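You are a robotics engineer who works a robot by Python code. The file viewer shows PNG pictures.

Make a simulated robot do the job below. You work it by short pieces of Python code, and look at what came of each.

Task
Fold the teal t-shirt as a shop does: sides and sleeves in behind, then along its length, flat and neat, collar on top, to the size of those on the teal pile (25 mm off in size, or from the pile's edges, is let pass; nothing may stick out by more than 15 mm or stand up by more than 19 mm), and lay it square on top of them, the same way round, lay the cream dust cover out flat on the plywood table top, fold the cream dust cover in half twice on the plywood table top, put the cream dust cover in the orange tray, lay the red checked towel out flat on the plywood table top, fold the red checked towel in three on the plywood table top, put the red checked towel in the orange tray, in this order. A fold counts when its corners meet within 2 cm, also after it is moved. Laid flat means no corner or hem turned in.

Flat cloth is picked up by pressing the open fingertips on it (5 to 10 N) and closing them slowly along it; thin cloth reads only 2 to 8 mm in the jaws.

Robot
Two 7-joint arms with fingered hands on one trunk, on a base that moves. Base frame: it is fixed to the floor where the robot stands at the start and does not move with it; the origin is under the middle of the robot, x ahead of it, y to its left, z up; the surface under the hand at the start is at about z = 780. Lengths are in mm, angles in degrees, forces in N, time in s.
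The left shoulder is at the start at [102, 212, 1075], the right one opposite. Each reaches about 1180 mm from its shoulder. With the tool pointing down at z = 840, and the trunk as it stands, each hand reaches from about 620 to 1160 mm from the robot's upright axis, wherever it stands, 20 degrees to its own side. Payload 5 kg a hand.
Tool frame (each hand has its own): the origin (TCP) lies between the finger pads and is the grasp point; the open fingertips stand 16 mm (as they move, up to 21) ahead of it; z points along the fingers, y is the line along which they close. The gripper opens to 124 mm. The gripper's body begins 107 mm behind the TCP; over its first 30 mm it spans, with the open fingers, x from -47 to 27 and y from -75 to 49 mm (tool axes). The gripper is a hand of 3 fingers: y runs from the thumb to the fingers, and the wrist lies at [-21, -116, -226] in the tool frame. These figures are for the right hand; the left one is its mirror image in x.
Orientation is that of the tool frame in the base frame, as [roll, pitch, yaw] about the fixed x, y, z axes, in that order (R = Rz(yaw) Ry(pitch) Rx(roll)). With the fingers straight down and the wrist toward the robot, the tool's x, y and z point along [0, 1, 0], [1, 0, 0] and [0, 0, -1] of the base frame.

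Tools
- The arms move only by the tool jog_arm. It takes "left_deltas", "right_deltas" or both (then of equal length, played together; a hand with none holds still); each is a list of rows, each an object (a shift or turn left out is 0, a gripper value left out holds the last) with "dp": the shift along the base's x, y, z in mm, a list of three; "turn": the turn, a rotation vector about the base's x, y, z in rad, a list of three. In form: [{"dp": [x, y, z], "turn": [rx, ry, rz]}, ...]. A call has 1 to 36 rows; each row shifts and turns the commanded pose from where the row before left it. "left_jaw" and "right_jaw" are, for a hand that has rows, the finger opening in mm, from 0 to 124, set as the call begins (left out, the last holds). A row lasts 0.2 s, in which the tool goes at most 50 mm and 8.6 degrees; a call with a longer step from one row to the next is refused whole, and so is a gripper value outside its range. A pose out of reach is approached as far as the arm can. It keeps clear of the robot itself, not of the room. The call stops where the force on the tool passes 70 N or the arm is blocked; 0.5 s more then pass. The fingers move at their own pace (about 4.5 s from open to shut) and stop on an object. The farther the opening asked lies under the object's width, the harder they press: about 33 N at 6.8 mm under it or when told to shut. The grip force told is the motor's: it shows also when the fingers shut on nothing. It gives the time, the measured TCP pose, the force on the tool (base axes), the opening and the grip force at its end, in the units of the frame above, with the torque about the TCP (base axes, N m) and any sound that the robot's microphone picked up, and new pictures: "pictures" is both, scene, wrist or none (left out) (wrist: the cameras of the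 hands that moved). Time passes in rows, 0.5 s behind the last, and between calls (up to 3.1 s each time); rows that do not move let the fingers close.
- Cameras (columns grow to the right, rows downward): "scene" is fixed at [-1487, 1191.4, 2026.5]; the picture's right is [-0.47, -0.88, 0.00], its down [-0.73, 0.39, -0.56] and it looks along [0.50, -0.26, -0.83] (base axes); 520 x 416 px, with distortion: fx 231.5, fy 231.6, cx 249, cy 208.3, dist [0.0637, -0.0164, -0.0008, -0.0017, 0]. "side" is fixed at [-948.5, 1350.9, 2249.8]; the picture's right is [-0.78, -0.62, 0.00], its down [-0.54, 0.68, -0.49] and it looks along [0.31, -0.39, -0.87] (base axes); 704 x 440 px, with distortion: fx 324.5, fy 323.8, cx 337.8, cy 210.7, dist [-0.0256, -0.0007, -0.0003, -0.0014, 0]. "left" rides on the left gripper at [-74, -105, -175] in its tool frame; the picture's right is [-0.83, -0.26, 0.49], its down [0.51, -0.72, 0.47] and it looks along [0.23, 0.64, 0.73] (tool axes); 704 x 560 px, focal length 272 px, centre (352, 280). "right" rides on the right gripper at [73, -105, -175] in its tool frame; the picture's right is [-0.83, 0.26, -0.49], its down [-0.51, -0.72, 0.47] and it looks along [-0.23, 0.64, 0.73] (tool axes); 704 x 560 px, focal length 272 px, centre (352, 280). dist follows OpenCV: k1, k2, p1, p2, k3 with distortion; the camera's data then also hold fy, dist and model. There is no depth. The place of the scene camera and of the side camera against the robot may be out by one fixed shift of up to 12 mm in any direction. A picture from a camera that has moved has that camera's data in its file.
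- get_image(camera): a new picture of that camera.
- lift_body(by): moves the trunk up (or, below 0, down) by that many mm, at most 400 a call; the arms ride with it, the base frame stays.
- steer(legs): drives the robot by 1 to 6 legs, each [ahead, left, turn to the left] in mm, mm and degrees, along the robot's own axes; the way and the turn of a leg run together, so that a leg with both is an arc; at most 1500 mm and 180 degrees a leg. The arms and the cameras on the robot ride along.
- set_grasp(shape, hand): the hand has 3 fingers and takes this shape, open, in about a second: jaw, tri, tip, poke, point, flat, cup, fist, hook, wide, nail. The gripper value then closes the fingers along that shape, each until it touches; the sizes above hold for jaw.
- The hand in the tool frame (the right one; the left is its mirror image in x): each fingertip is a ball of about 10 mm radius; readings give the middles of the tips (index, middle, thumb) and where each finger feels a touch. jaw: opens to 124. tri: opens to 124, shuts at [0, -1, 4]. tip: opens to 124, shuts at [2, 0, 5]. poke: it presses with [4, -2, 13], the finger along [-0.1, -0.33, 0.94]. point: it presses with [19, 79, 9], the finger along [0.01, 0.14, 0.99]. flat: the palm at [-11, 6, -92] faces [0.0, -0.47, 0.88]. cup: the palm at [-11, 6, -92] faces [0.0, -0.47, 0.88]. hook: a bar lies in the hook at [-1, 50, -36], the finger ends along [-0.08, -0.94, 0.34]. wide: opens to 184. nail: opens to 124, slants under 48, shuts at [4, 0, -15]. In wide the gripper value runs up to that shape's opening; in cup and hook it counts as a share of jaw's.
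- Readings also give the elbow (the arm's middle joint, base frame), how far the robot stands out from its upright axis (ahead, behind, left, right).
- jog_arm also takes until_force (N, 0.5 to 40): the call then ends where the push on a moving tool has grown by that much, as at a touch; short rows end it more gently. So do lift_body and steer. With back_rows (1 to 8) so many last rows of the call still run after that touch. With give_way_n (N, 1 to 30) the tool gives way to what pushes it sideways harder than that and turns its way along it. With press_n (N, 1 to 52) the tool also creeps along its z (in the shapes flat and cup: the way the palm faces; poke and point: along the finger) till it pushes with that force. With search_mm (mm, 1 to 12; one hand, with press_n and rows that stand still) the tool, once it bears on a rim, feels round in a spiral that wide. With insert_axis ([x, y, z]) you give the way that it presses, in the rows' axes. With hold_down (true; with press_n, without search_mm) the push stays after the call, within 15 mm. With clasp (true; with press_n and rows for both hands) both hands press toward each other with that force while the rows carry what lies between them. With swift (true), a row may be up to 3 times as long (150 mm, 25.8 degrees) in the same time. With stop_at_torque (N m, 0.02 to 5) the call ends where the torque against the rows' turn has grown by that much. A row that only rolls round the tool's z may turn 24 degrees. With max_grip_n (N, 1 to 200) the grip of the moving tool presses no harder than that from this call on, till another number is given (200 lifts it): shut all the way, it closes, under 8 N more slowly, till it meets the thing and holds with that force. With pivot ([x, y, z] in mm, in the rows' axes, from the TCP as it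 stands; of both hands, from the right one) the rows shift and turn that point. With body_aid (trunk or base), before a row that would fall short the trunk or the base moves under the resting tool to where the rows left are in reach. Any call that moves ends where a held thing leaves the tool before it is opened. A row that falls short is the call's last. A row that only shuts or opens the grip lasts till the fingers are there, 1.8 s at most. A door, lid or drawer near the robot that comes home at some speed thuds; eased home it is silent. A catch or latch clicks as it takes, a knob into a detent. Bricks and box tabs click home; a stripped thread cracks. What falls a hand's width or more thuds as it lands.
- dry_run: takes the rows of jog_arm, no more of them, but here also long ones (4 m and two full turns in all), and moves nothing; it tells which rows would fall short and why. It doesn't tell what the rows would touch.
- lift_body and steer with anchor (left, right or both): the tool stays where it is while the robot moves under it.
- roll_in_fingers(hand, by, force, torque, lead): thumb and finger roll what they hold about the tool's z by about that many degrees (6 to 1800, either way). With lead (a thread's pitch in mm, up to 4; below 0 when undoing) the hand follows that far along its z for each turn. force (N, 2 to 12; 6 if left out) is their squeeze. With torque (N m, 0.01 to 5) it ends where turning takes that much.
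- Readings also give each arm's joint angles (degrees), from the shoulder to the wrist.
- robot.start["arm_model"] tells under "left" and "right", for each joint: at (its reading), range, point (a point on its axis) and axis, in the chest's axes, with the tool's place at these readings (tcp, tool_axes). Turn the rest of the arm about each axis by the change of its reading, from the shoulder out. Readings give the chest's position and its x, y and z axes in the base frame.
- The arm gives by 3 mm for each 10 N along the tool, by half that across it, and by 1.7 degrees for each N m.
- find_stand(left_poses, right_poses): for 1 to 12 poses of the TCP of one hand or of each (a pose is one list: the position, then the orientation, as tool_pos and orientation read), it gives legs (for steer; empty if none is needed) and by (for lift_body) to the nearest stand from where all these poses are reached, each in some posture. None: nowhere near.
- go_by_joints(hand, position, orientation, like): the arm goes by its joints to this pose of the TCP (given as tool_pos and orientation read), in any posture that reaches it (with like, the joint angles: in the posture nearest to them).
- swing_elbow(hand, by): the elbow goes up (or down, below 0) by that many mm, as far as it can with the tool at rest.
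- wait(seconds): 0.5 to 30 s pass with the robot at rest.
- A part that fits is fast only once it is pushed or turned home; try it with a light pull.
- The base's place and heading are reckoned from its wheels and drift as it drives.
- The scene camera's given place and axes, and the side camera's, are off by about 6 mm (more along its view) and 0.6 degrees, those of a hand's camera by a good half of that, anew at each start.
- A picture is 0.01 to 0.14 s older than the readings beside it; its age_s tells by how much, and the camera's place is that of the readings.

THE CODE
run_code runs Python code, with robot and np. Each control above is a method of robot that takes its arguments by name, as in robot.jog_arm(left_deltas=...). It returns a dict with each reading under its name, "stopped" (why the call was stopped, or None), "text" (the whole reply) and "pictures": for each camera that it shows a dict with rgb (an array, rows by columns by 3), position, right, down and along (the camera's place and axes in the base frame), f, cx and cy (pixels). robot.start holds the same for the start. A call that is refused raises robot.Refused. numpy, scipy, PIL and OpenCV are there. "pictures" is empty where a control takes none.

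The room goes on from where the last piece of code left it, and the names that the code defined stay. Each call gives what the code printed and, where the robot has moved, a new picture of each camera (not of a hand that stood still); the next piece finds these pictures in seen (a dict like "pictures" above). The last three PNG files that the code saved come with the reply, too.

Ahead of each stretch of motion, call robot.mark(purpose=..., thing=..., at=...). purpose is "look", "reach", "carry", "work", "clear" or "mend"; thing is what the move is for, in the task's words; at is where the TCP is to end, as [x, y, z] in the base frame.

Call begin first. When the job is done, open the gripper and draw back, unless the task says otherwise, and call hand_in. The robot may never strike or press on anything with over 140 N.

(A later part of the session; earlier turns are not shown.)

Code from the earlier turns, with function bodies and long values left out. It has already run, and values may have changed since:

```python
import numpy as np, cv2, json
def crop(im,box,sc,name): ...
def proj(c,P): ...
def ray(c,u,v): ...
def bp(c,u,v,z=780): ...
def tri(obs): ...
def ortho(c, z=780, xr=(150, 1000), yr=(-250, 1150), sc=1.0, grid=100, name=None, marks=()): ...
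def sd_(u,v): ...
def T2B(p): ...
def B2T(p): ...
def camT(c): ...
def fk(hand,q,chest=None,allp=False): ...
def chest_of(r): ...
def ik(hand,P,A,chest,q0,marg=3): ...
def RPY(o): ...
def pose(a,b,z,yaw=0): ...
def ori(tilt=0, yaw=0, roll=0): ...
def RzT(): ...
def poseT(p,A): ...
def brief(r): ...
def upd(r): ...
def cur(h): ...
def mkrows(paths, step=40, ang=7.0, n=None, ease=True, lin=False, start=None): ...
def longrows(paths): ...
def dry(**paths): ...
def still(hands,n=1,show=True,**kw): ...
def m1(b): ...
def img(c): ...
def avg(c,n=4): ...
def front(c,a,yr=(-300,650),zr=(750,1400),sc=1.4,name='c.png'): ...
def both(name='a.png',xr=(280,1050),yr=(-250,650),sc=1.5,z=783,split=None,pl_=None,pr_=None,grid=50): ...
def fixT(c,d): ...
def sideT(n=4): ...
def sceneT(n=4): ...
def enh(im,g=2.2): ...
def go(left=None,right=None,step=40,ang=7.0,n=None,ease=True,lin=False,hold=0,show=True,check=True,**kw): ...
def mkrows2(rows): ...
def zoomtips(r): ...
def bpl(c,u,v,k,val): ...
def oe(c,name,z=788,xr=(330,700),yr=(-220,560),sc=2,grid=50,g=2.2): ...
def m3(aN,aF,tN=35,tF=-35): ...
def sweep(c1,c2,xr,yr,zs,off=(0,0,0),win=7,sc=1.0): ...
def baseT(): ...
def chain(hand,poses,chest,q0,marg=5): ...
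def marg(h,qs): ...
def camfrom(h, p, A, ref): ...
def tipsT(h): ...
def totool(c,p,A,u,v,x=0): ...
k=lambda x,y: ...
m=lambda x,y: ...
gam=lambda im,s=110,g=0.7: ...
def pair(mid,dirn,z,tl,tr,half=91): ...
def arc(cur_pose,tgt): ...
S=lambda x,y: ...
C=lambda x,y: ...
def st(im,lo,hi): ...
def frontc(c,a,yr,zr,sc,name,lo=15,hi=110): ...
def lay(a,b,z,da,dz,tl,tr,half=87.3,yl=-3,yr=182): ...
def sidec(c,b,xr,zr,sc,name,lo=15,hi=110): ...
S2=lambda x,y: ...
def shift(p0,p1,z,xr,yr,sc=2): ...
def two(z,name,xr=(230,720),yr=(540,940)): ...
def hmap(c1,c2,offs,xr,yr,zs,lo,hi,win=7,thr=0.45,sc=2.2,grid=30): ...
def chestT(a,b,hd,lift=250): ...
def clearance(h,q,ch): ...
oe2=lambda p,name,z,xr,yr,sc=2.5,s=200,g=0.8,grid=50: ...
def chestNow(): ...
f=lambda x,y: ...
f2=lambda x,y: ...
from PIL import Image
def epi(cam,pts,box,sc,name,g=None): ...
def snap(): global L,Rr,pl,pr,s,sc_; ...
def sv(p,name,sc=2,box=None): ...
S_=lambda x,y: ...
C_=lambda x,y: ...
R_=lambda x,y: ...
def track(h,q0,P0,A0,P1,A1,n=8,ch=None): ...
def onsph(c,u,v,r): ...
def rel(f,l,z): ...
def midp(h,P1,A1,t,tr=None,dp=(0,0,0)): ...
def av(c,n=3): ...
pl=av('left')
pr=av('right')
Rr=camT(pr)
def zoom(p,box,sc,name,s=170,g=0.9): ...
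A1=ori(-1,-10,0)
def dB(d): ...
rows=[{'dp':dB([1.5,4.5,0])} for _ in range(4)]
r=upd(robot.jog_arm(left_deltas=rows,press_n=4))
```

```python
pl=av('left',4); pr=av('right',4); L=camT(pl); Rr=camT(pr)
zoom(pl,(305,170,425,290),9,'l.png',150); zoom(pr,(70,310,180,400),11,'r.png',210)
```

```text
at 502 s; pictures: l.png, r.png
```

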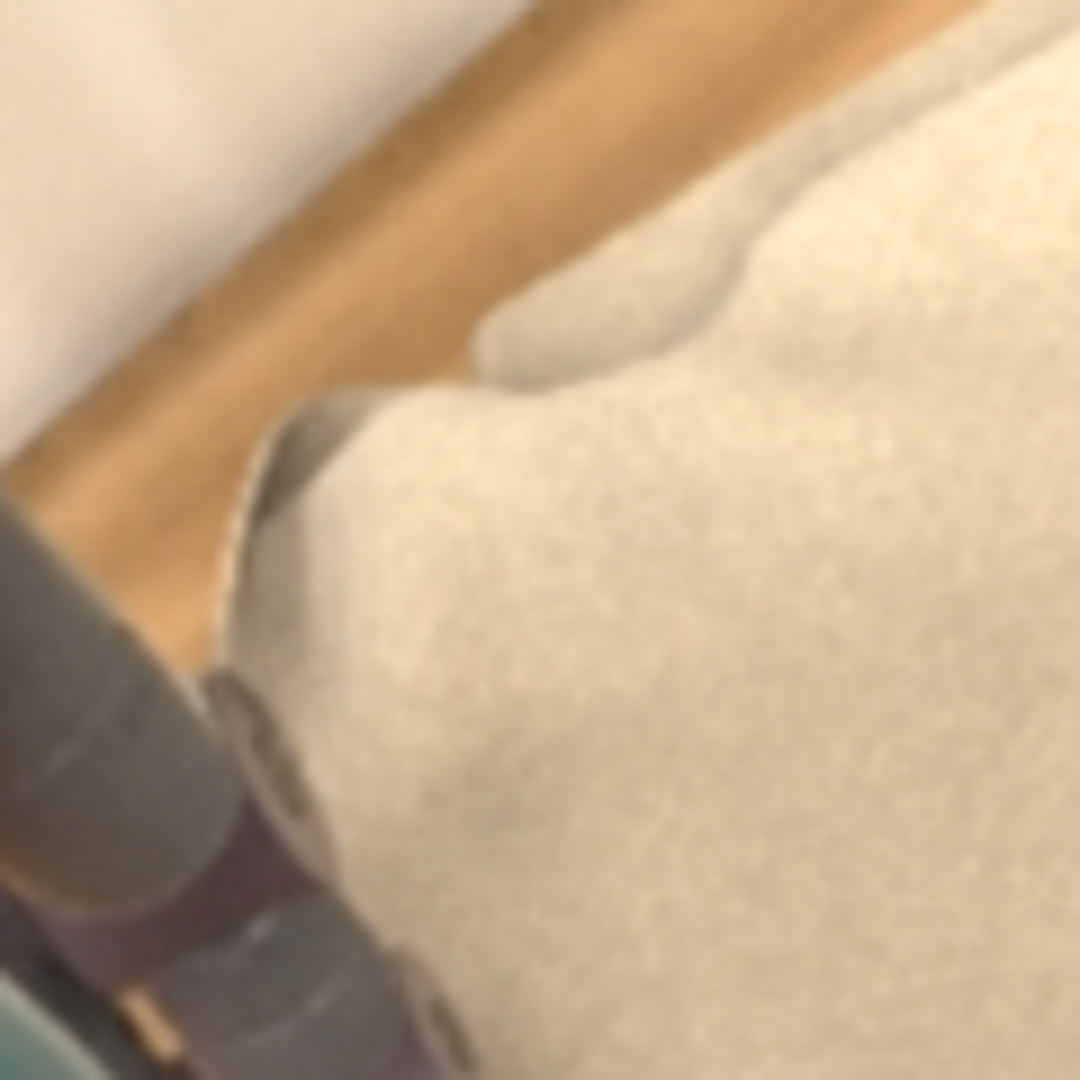

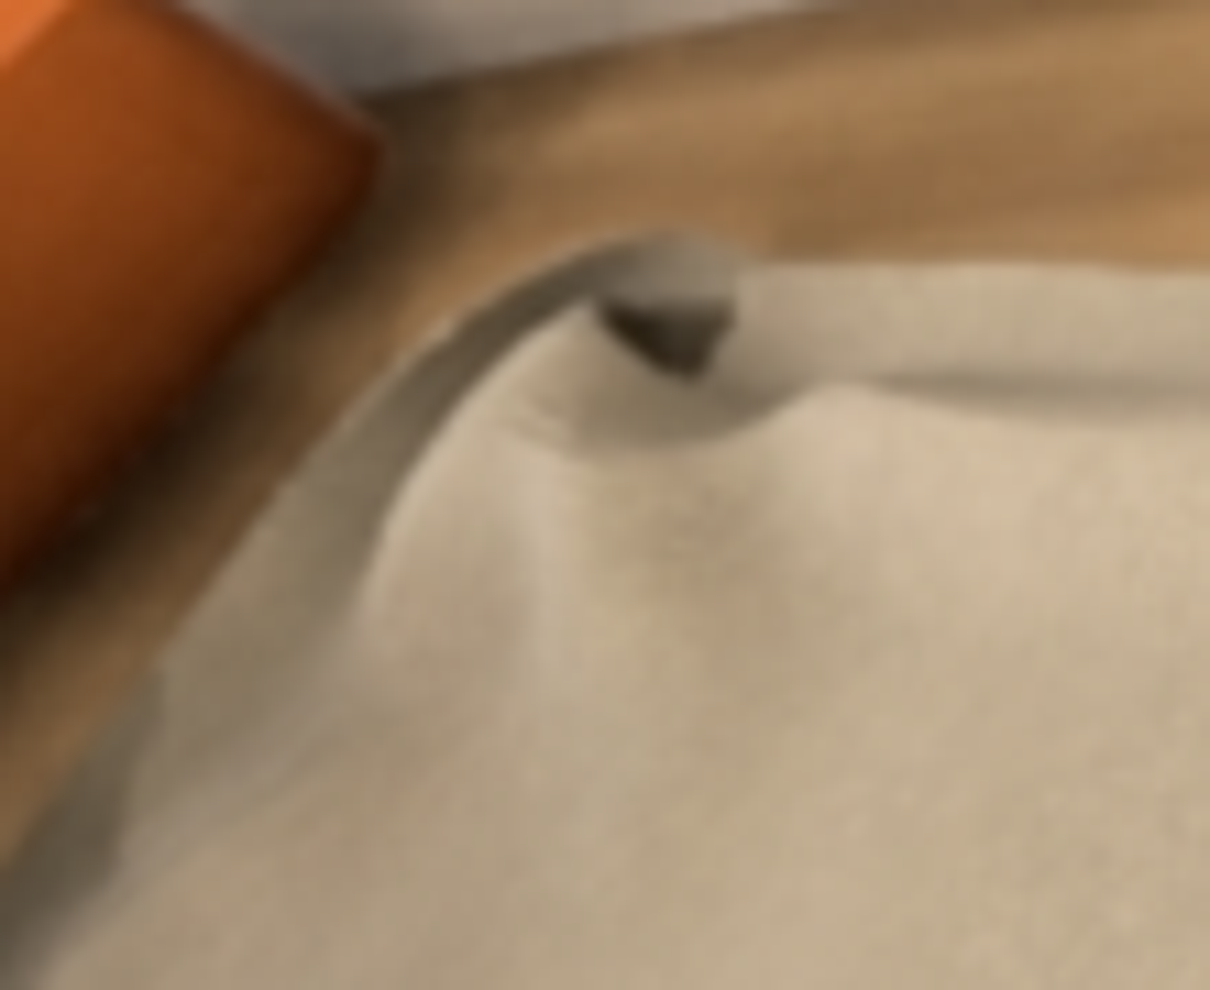

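```python
Lp=lambda x,y:(L,305+x/9-.5,170+y/9-.5); Rp=lambda x,y:(Rr,70+x/11-.5,310+y/11-.5)
for a,b in [((320,395),(660,230)),((260,525),(590,300)),((490,320),(760,263)),((745,265),(840,383)),((230,640),(350,410))]:
    print(tri([Lp(*a),Rp(*b)]))
for x,y in [(490,320),(700,180),(980,0),(480,385),(320,395),(230,640),(260,525)]: print('L',(x,y),bp(*Lp(x,y),783).round(),bp(*Lp(x,y),800).round())
for x,y in [(760,263),(1200,270),(735,300),(690,378),(660,230),(590,300),(350,410),(160,660),(0,860)]: print('R',(x,y),bp(*Rp(x,y),783).round(),bp(*Rp(x,y),800).round())
```

```text
(array([967.84044603, 400.76515962, 798.47947542]), [array([-2.8, -3. ]), array([1.1, 2.9])])
(array([963.01732724, 416.34015337, 793.19775463]), [array([-2.8, -2.9]), array([1.1, 2.9])])
(array([961.42797542, 379.63896519, 795.54422431]), [array([-2.9, -3.1]), array([1.1, 3.1])])
(array([943.60727276, 354.22446304, 791.37772129]), [array([-2.9, -3.1]), array([0.9, 3.1])])
(array([941.26011048, 426.2404453 , 801.83995634]), [array([-3.8, -3.9]), array([1.3, 3.9])])
L (490, 320) [971. 378. 783.] [948. 380. 800.]
L (700, 180) [965. 348. 783.] [943. 353. 800.]
L (980, 0) [956. 312. 783.] [935. 319. 800.]
L (480, 385) [962. 385. 783.] [940. 386. 800.]
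L (320, 395) [982. 400. 783.] [958. 400. 800.]
L (230, 640) [956. 428. 783.] [935. 425. 800.]
L (260, 525) [969. 417. 783.] [947. 415. 800.]
R (760, 263) [980. 416. 783.] [963. 378. 800.]
R (1200, 270) [965. 322. 783.] [949. 293. 800.]
R (735, 300) [974. 415. 783.] [958. 377. 800.]
R (690, 378) [962. 411. 783.] [946. 374. 800.]
R (660, 230) [991. 446. 783.] [972. 406. 800.]
R (590, 300) [979. 449. 783.] [962. 409. 800.]
R (350, 410) [966. 486. 783.] [950. 443. 800.]
R (160, 660) [928. 480. 783.] [916. 437. 800.]
R (0, 860) [902. 478. 783.] [891. 435. 800.]
at 502 s; pictures: none, as the robot has not moved
```

```python
print('wall',bp(L,310,222,780),bp(L,450,90,780),bp(L,555,2,780))
A2=ori(17,-8,0); p0=cur('left')[0]
robot.mark(purpose='work',thing='cream dust cover, smooth out the curled corner',at=[float(x) for x in T2B(np.array([960,478,800.]))])
r=go(left=[(p0+[2,-2,22],cur('left')[1]),(np.array([900,375,838.]),ori(12,-8,0)),(np.array([950,358,825.]),A2),(np.array([955,358,805.]),A2)],step=22,left_jaw=12)
snap(); sv(pr,'a.png',3,(0,280,420,560))
```

```text
wall [1013.19390629  436.40785618  780.        ] [1029.22415093  206.45884604  780.        ] [1023.14529688   66.4819499   780.        ]
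stopped: None | t 504.7
left T [954.8 358.5 803.5] ori [163.3, 0.1, 88.2] F [0.5, 0.9, 0.3] open 12.6 grip 0.1 q [106.3, 21.7, -116.2, 39.4, 75.6, -13.3, 37.2] elb [ 388.  490. 1165.]
right T [901.3  49.3 815.9] ori [180.0, -52.2, 86.1] F [2.6, 2.8, 0.9] open 0.0 grip 33.0 q [107.4, 16.9, -131.1, 40.8, 38.7, 17.7, 136.4] elb [ 381. -193. 1165.]
at 505 s; pictures: scene, left, side, a.png
```

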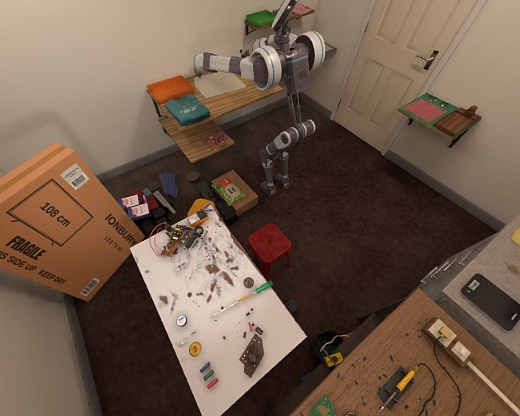

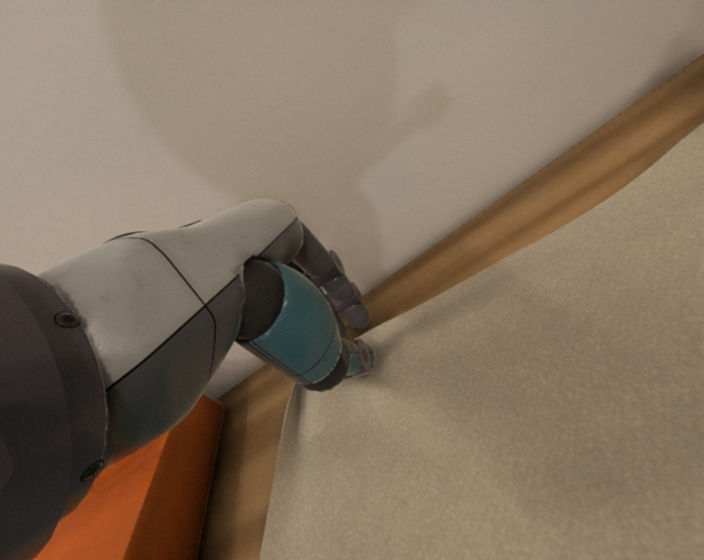

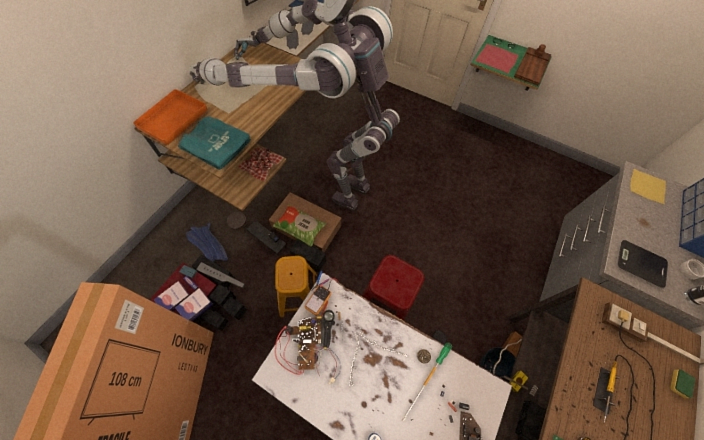

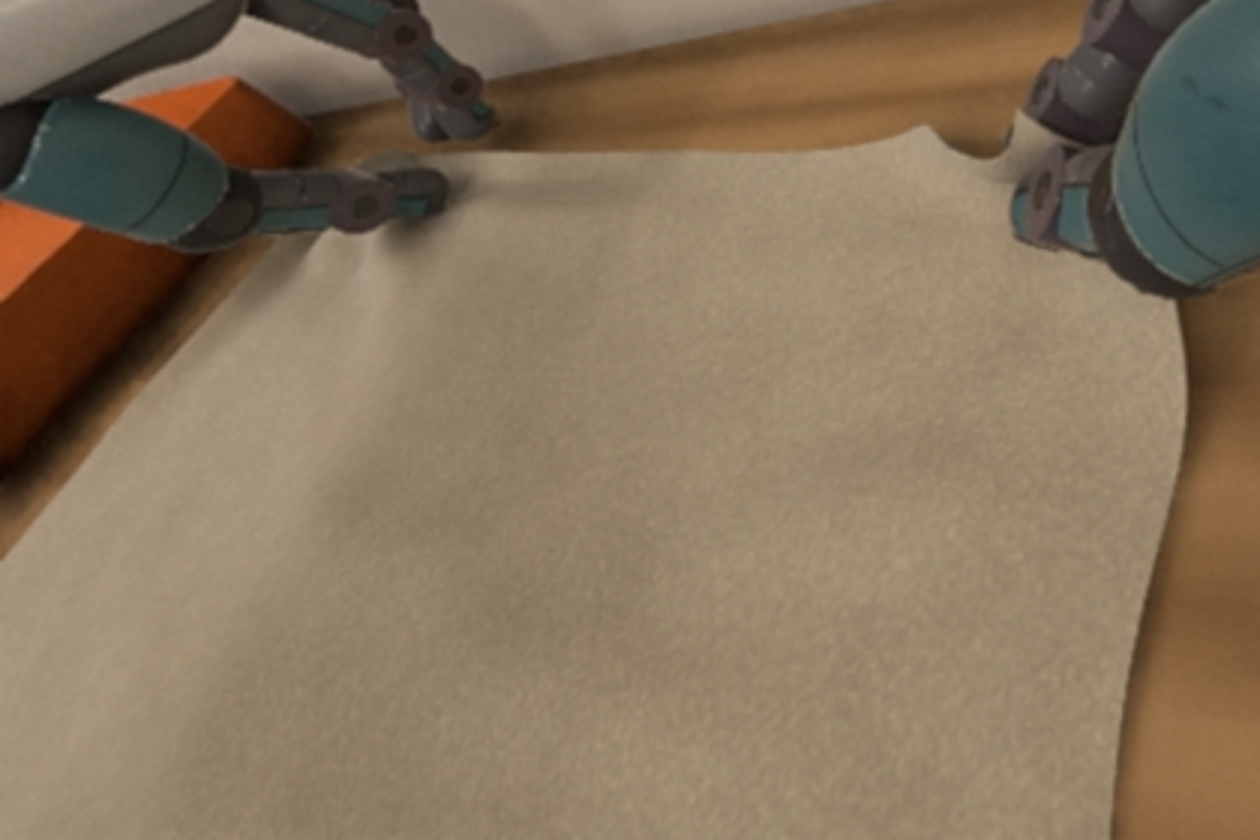

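```python
r=go(left=[(np.array([958,385,802.]),A2),(np.array([964,430,802.]),A2),(np.array([968,472,803.]),A2),(np.array([955,490,830.]),A2),(np.array([900,470,880.]),ori(10,-8,0))],step=11)
pl=av('left',2); pr=av('right',2); L=camT(pl); Rr=camT(pr); sv(pr,'a.png',3,(0,280,420,560)); sv(pl,'l.png')
```

```text
stopped: None | t 509.6
left T [900.8 469.8 879.9] ori [169.7, 0.2, 88.6] F [0.6, 0.6, 0.1] open 12.3 grip 0.0 q [114.7, 36.8, -115.1, 55.7, 85.5, -22.7, 24.6] elb [ 346.  605. 1234.]
right T [901.2  49.4 815.7] ori [180.0, -52.2, 86.1] F [2.5, 2.8, 0.9] open 0.0 grip 32.9 q [107.3, 16.9, -131.1, 40.6, 38.7, 17.8, 136.5] elb [ 381. -193. 1165.]
at 510 s; pictures: scene, left, side, a.png, l.png
```

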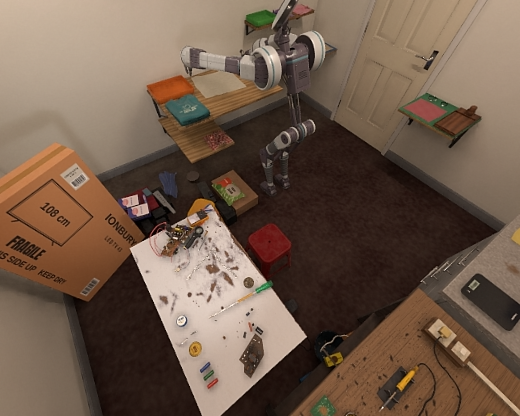

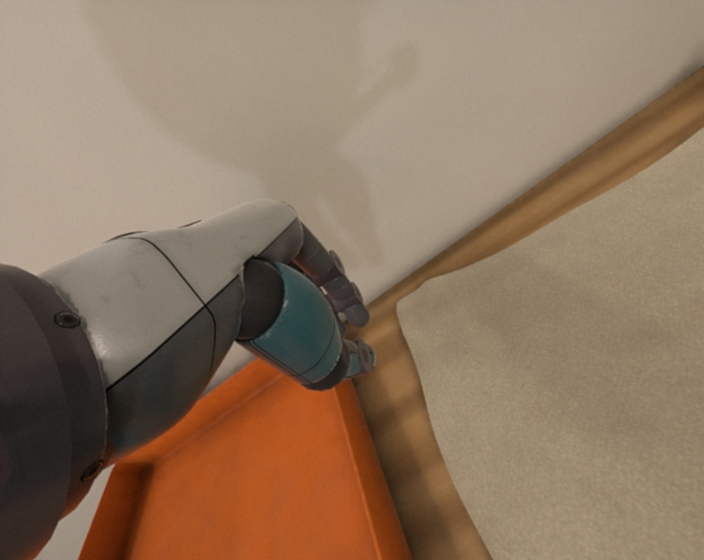

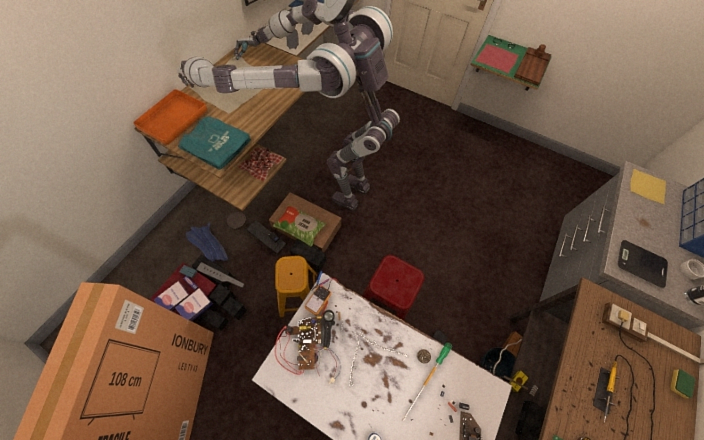

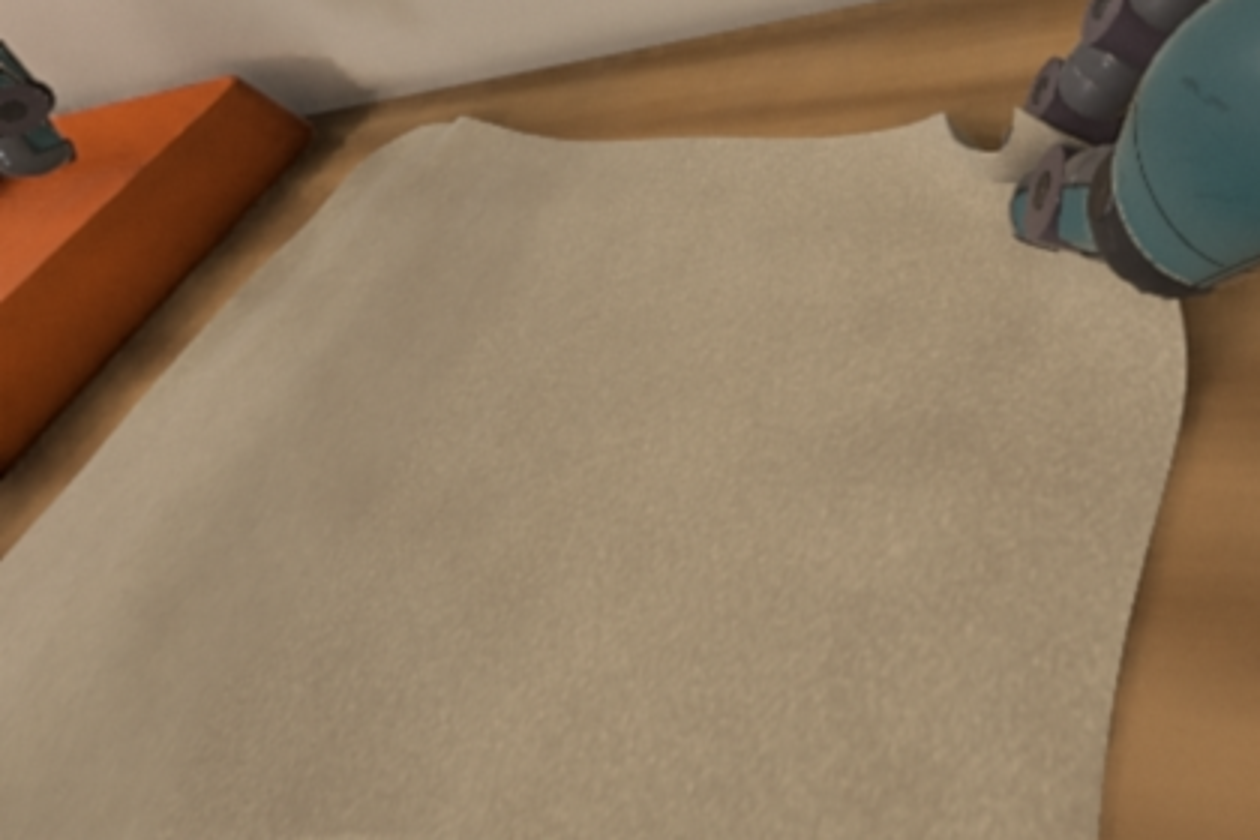

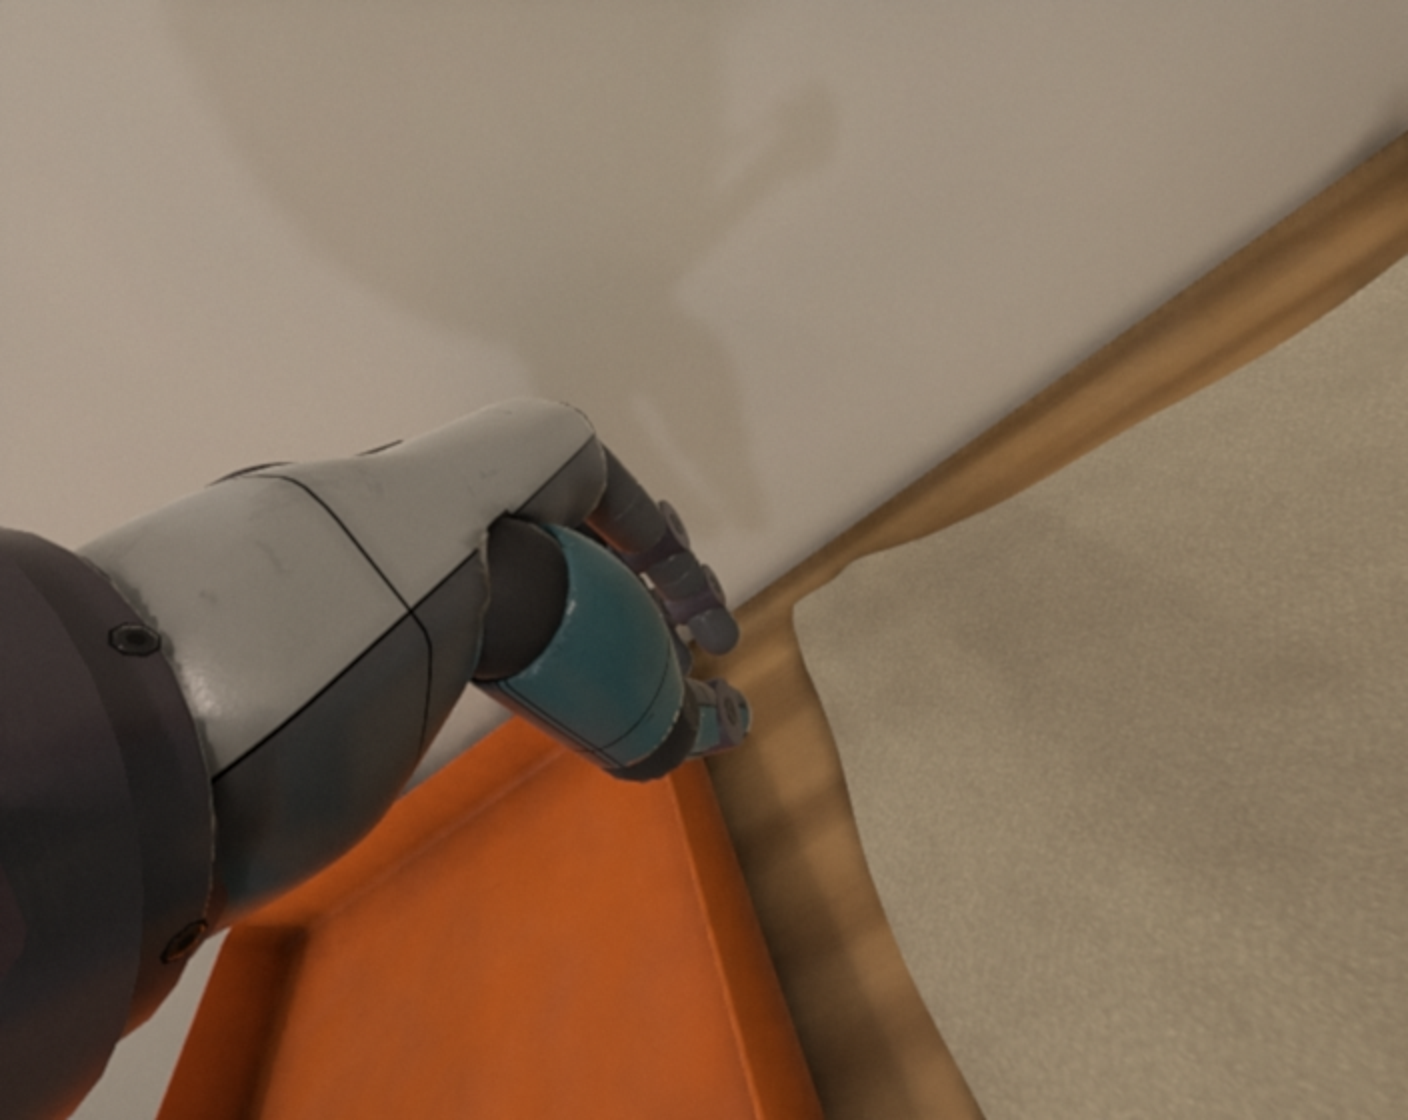

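```python
AR=cur('right')[1]
robot.mark(purpose='clear',thing='cream dust cover',at=[float(x) for x in T2B(np.array([900,-30,880.]))])
r=go(right=[(np.array([915,40,810.]),AR)],step=7)
snap(); sv(pr,'a.png',4,(240,270,480,460))
```

```text
stopped: None | t 511.2
left T [900.6 469.8 879.8] ori [169.7, 0.2, 88.6] F [0.1, 0.7, -0.2] open 12.3 grip 0.0 q [114.6, 36.8, -115.0, 55.6, 85.7, -22.8, 24.3] elb [ 346.  605. 1234.]
right T [914.5  40.4 810.3] ori [-179.8, -51.9, 86.1] F [2.6, 2.6, 0.9] open 0.0 grip 33.6 q [105.3, 14.1, -133.0, 32.8, 34.9, 22.0, 142.6] elb [ 383. -171. 1148.]
at 511 s; pictures: scene, right, side, a.png
```

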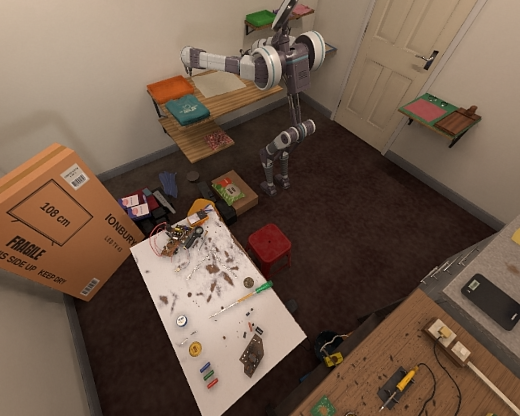

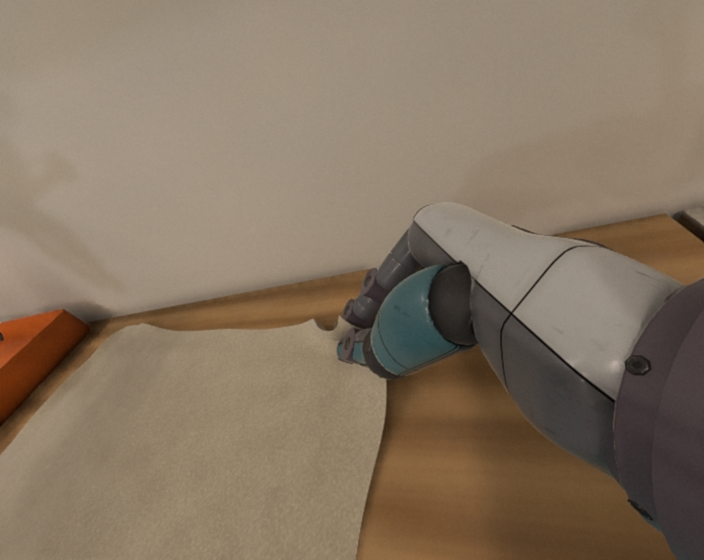

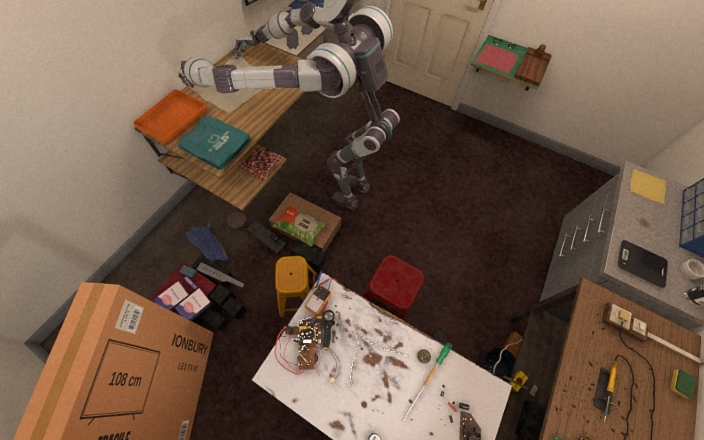

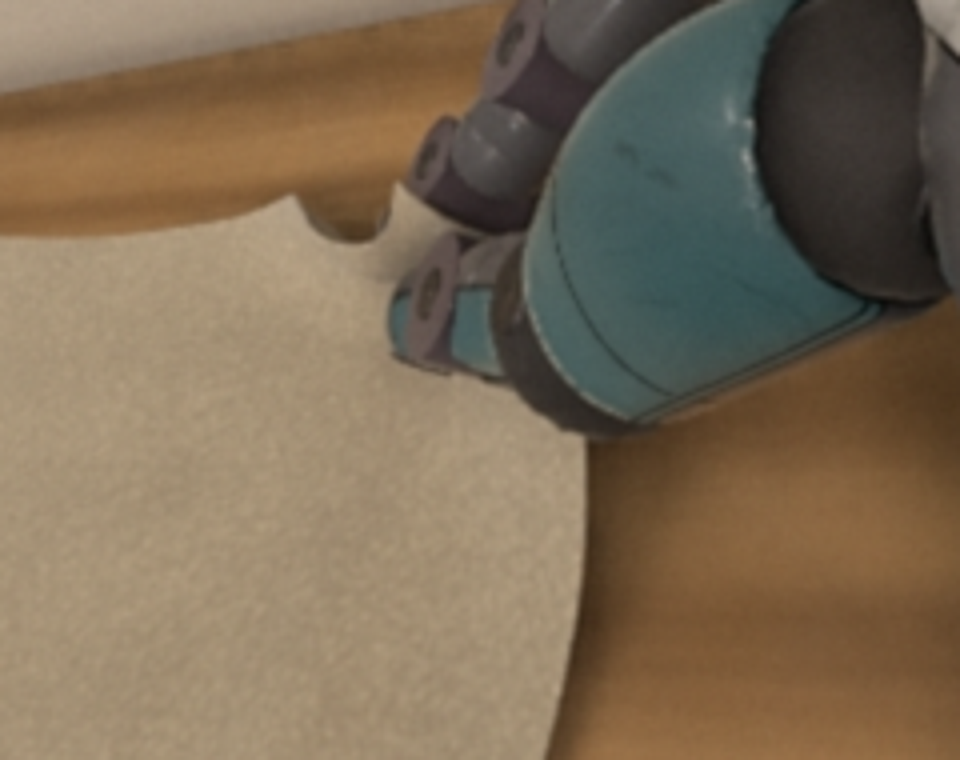

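```python
r=go(right=[(np.array([917,34,810.]),AR),(np.array([922,15,811.]),AR),(np.array([926,-15,816.]),AR)],n=9,right_jaw=26)
robot.mark(purpose='reach',thing='cream dust cover',at=[float(x) for x in T2B(np.array([740,40,930.]))])
r=go(left=[(np.array([860,478,905.]),ori(8,-6,0)),(np.array([720,480,950.]),ori(-1,0,0))],right=[(np.array([880,-25,885.]),ori(0,-6,35)),(np.array([720,30,950.]),ori(0,0,0))],step=30,left_jaw=40,right_jaw=40)
pl=av('left',2); pr=av('right',2); L=camT(pl); Rr=camT(pr); s=sideT(4); sc_=sceneT(4)
oe2(pl,'l.png',783,(480,1040),(-40,560),sc=1.8); oe2(pr,'r.png',783,(480,1040),(-40,560),sc=1.8)
```

```text
stopped: None | t 513.5
left T [900.7 470.2 879.7] ori [169.7, 0.2, 88.6] F [0.1, 0.7, 0.2] open 12.3 grip 0.1 q [114.8, 36.8, -115.0, 55.7, 85.6, -22.8, 24.4] elb [ 346.  606. 1234.]
right T [926.5 -15.3 815.2] ori [179.7, -52.3, 86.6] F [2.7, 3.0, 0.7] open 25.8 grip 0.0 q [102.1, 13.7, -131.7, 21.5, 28.1, 30.5, 148.9] elb [ 377. -166. 1121.]
Traceback (most recent call last):
  File "code159", line 4, in <module>
    r=go(left=[(np.array([860,478,905.]),ori(8,-6,0)),(np.array([720,480,950.]),ori(-1,0,0))],right=[(np.array([880,-25,885.]),ori(0,-6,35)),(np.array([720,30,950.]),ori(0,0,0))],step=30,left_jaw=40,right_jaw=40)
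  File "code18", line 10, in go
    raise RuntimeError('DRY: '+t)
RuntimeError: DRY: right hand would fall short: row 6, 7, 8, 9, 10 (row 6: joint 3, 7 at its end (1 is at the shoulder); short by 29.0 mm and 7.0 degrees; another posture of the arm reaches the last pose; with body_aid the robot looks for a place from which the rows are in reach)
left fingertips at the last pose, as now bent (base frame): [[679.0, 548.0, 944.0], [676.0, 572.0, 946.0], [646.0, 554.0, 946.0]]
right fingertips at the last pose, as now bent (base frame): [[734.0, 119.0, 946.0], [737.0, 95.0, 946.0], [688.0, 106.0, 946.0]]
at 513 s; pictures: scene, right, side
```

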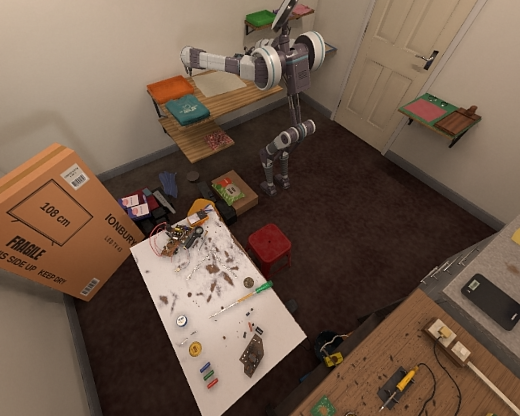

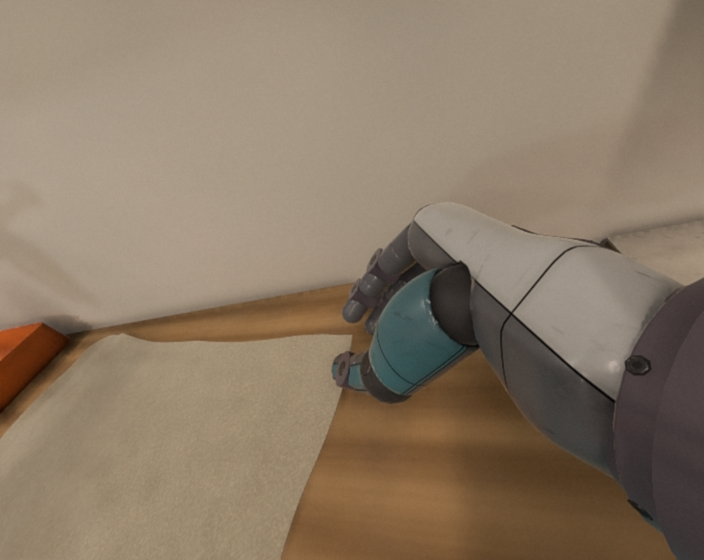

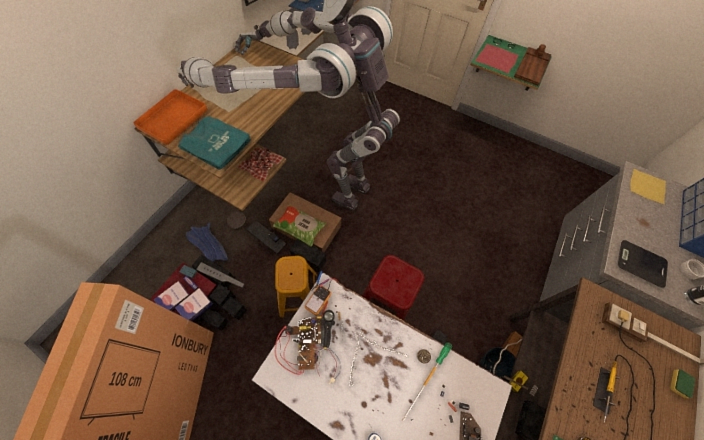

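```python
def tr(**p):
    rows=mkrows(p,30,7.0,None,True,False)
    t=robot.dry_run(**{k:v for k,v in rows.items()})['text'] if all(k.endswith('deltas') for k in rows) else robot.dry_run(**{k+'_deltas':v for k,v in rows.items()})['text']
    return t.split('\n')[0][:200]
E=(np.array([720,30,950.]),ori(0,0,0))
for mid in [(np.array([800,-15,900.]),ori(0,-10,45)),(np.array([800,-15,880.]),ori(20,0,30)),(np.array([780,-15,880.]),ori(25,-10,10)),(np.array([800,-15,880.]),ori(0,-25,30)),(np.array([760,0,900.]),ori(10,15,35))]:
    print(tr(right=[mid,E]))
print(tr(right=[E]))
```

```text
every row is in reach
every row is in reach
every row is in reach
every row is in reach
right hand would fall short: row 11, 12, 13, 14 (row 11: joint 3 at its end (1 is at the shoulder); short by 12.0 mm and 6.0 degrees; another posture of the arm reaches the last pose; with body_aid th
right hand would fall short: row 6, 7, 8, 9, 10 (row 6: joint 3, 7 at its end (1 is at the shoulder); short by 29.0 mm and 7.0 degrees; another posture of the arm reaches the last pose; with body_aid
at 513 s; pictures: scene, side
```

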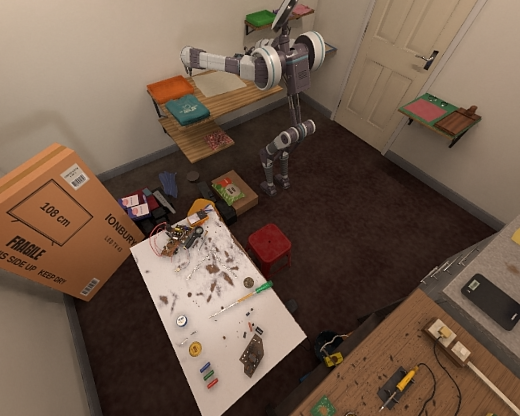

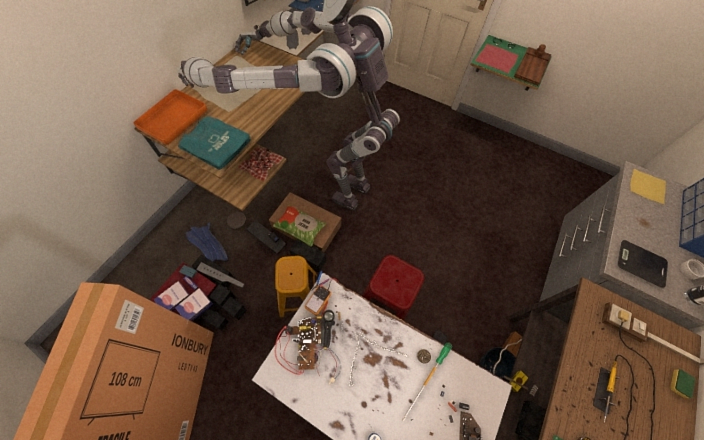

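```python
pl=av('left',3); pr=av('right',3); L=camT(pl); Rr=camT(pr)
oe2(pl,'l.png',783,(780,1040),(150,520),sc=3); oe2(pr,'r.png',783,(720,1040),(-30,520),sc=2.2)
zoom(pl,(370,240,490,340),9,'a.png',150)
```

```text
at 513 s; pictures: l.png, r.png, a.png
```

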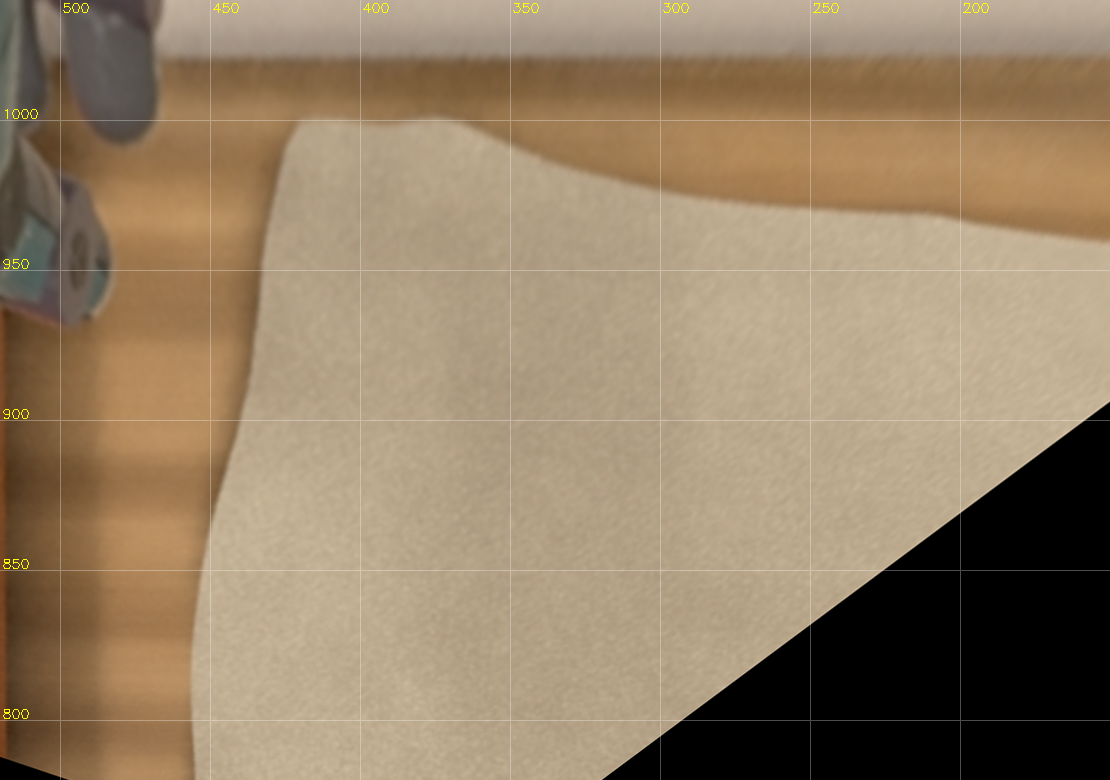

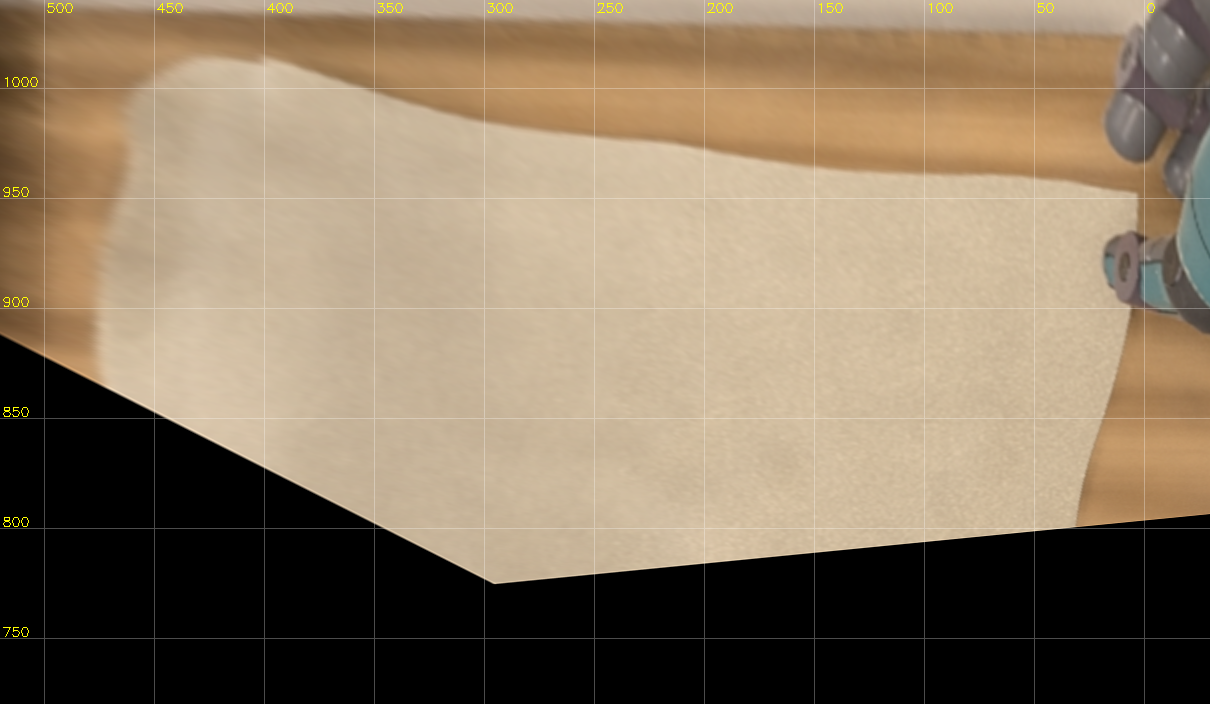

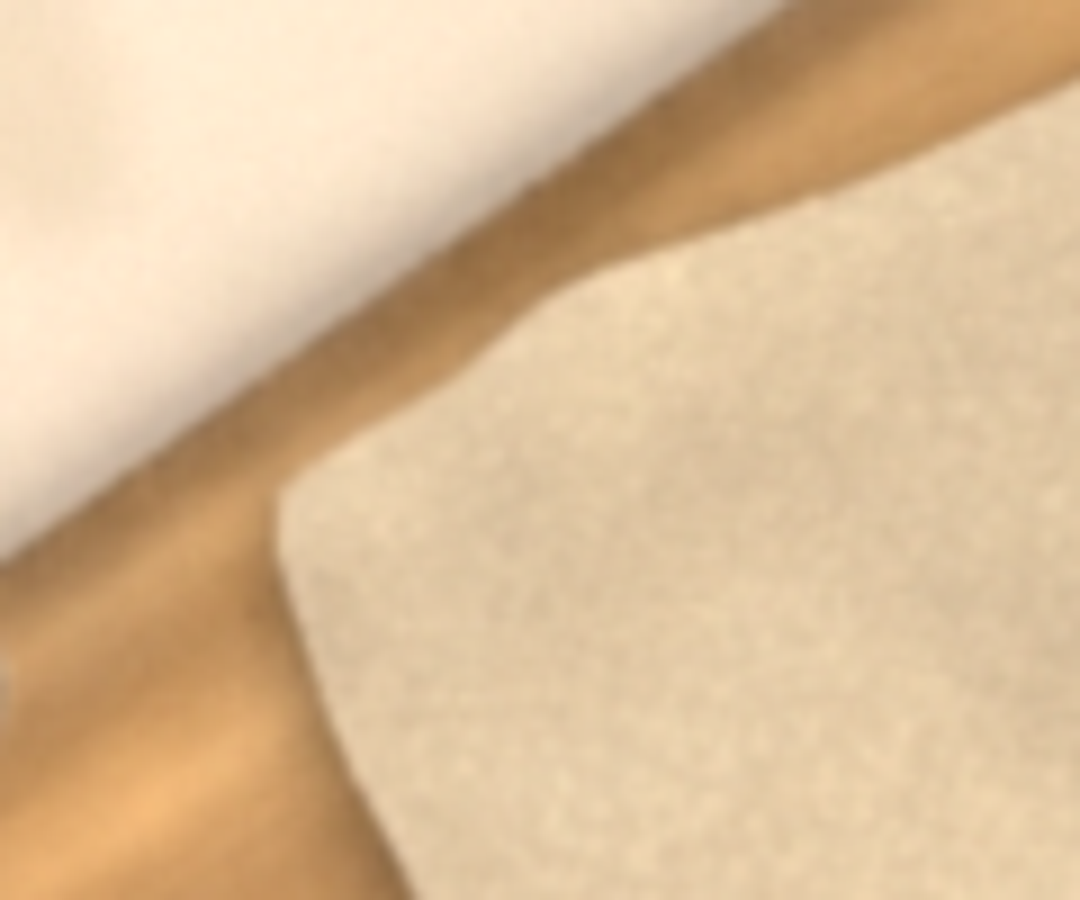

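```python
pr=av('right',8); pl=av('left',8)
def zs(p,box,sc,name,lo=None,hi=None):
    a=np.asarray(p['rgb']).astype(float)[box[1]:box[3],box[0]:box[2]]
    lo=np.percentile(a,1) if lo is None else lo; hi=np.percentile(a,99.5) if hi is None else hi
    I=Image.fromarray(np.clip(255*(a-lo)/(hi-lo),0,255).astype(np.uint8)); I.resize((int(I.width*sc),int(I.height*sc)),Image.LANCZOS).save(name)
zs(pr,(60,315,180,385),10,'r.png',90,185); zs(pl,(380,250,480,380),8,'l.png',70,150)
s=sideT(6); P=np.array([985,415,785.]); u,v=proj(s,P); print(u,v); zs(s,(int(u)-25,int(v)-20,int(u)+25,int(v)+25),16,'a.png')
```

```text
193.22149976041254 83.16395956647736
at 513 s; pictures: r.png, l.png, a.png
```

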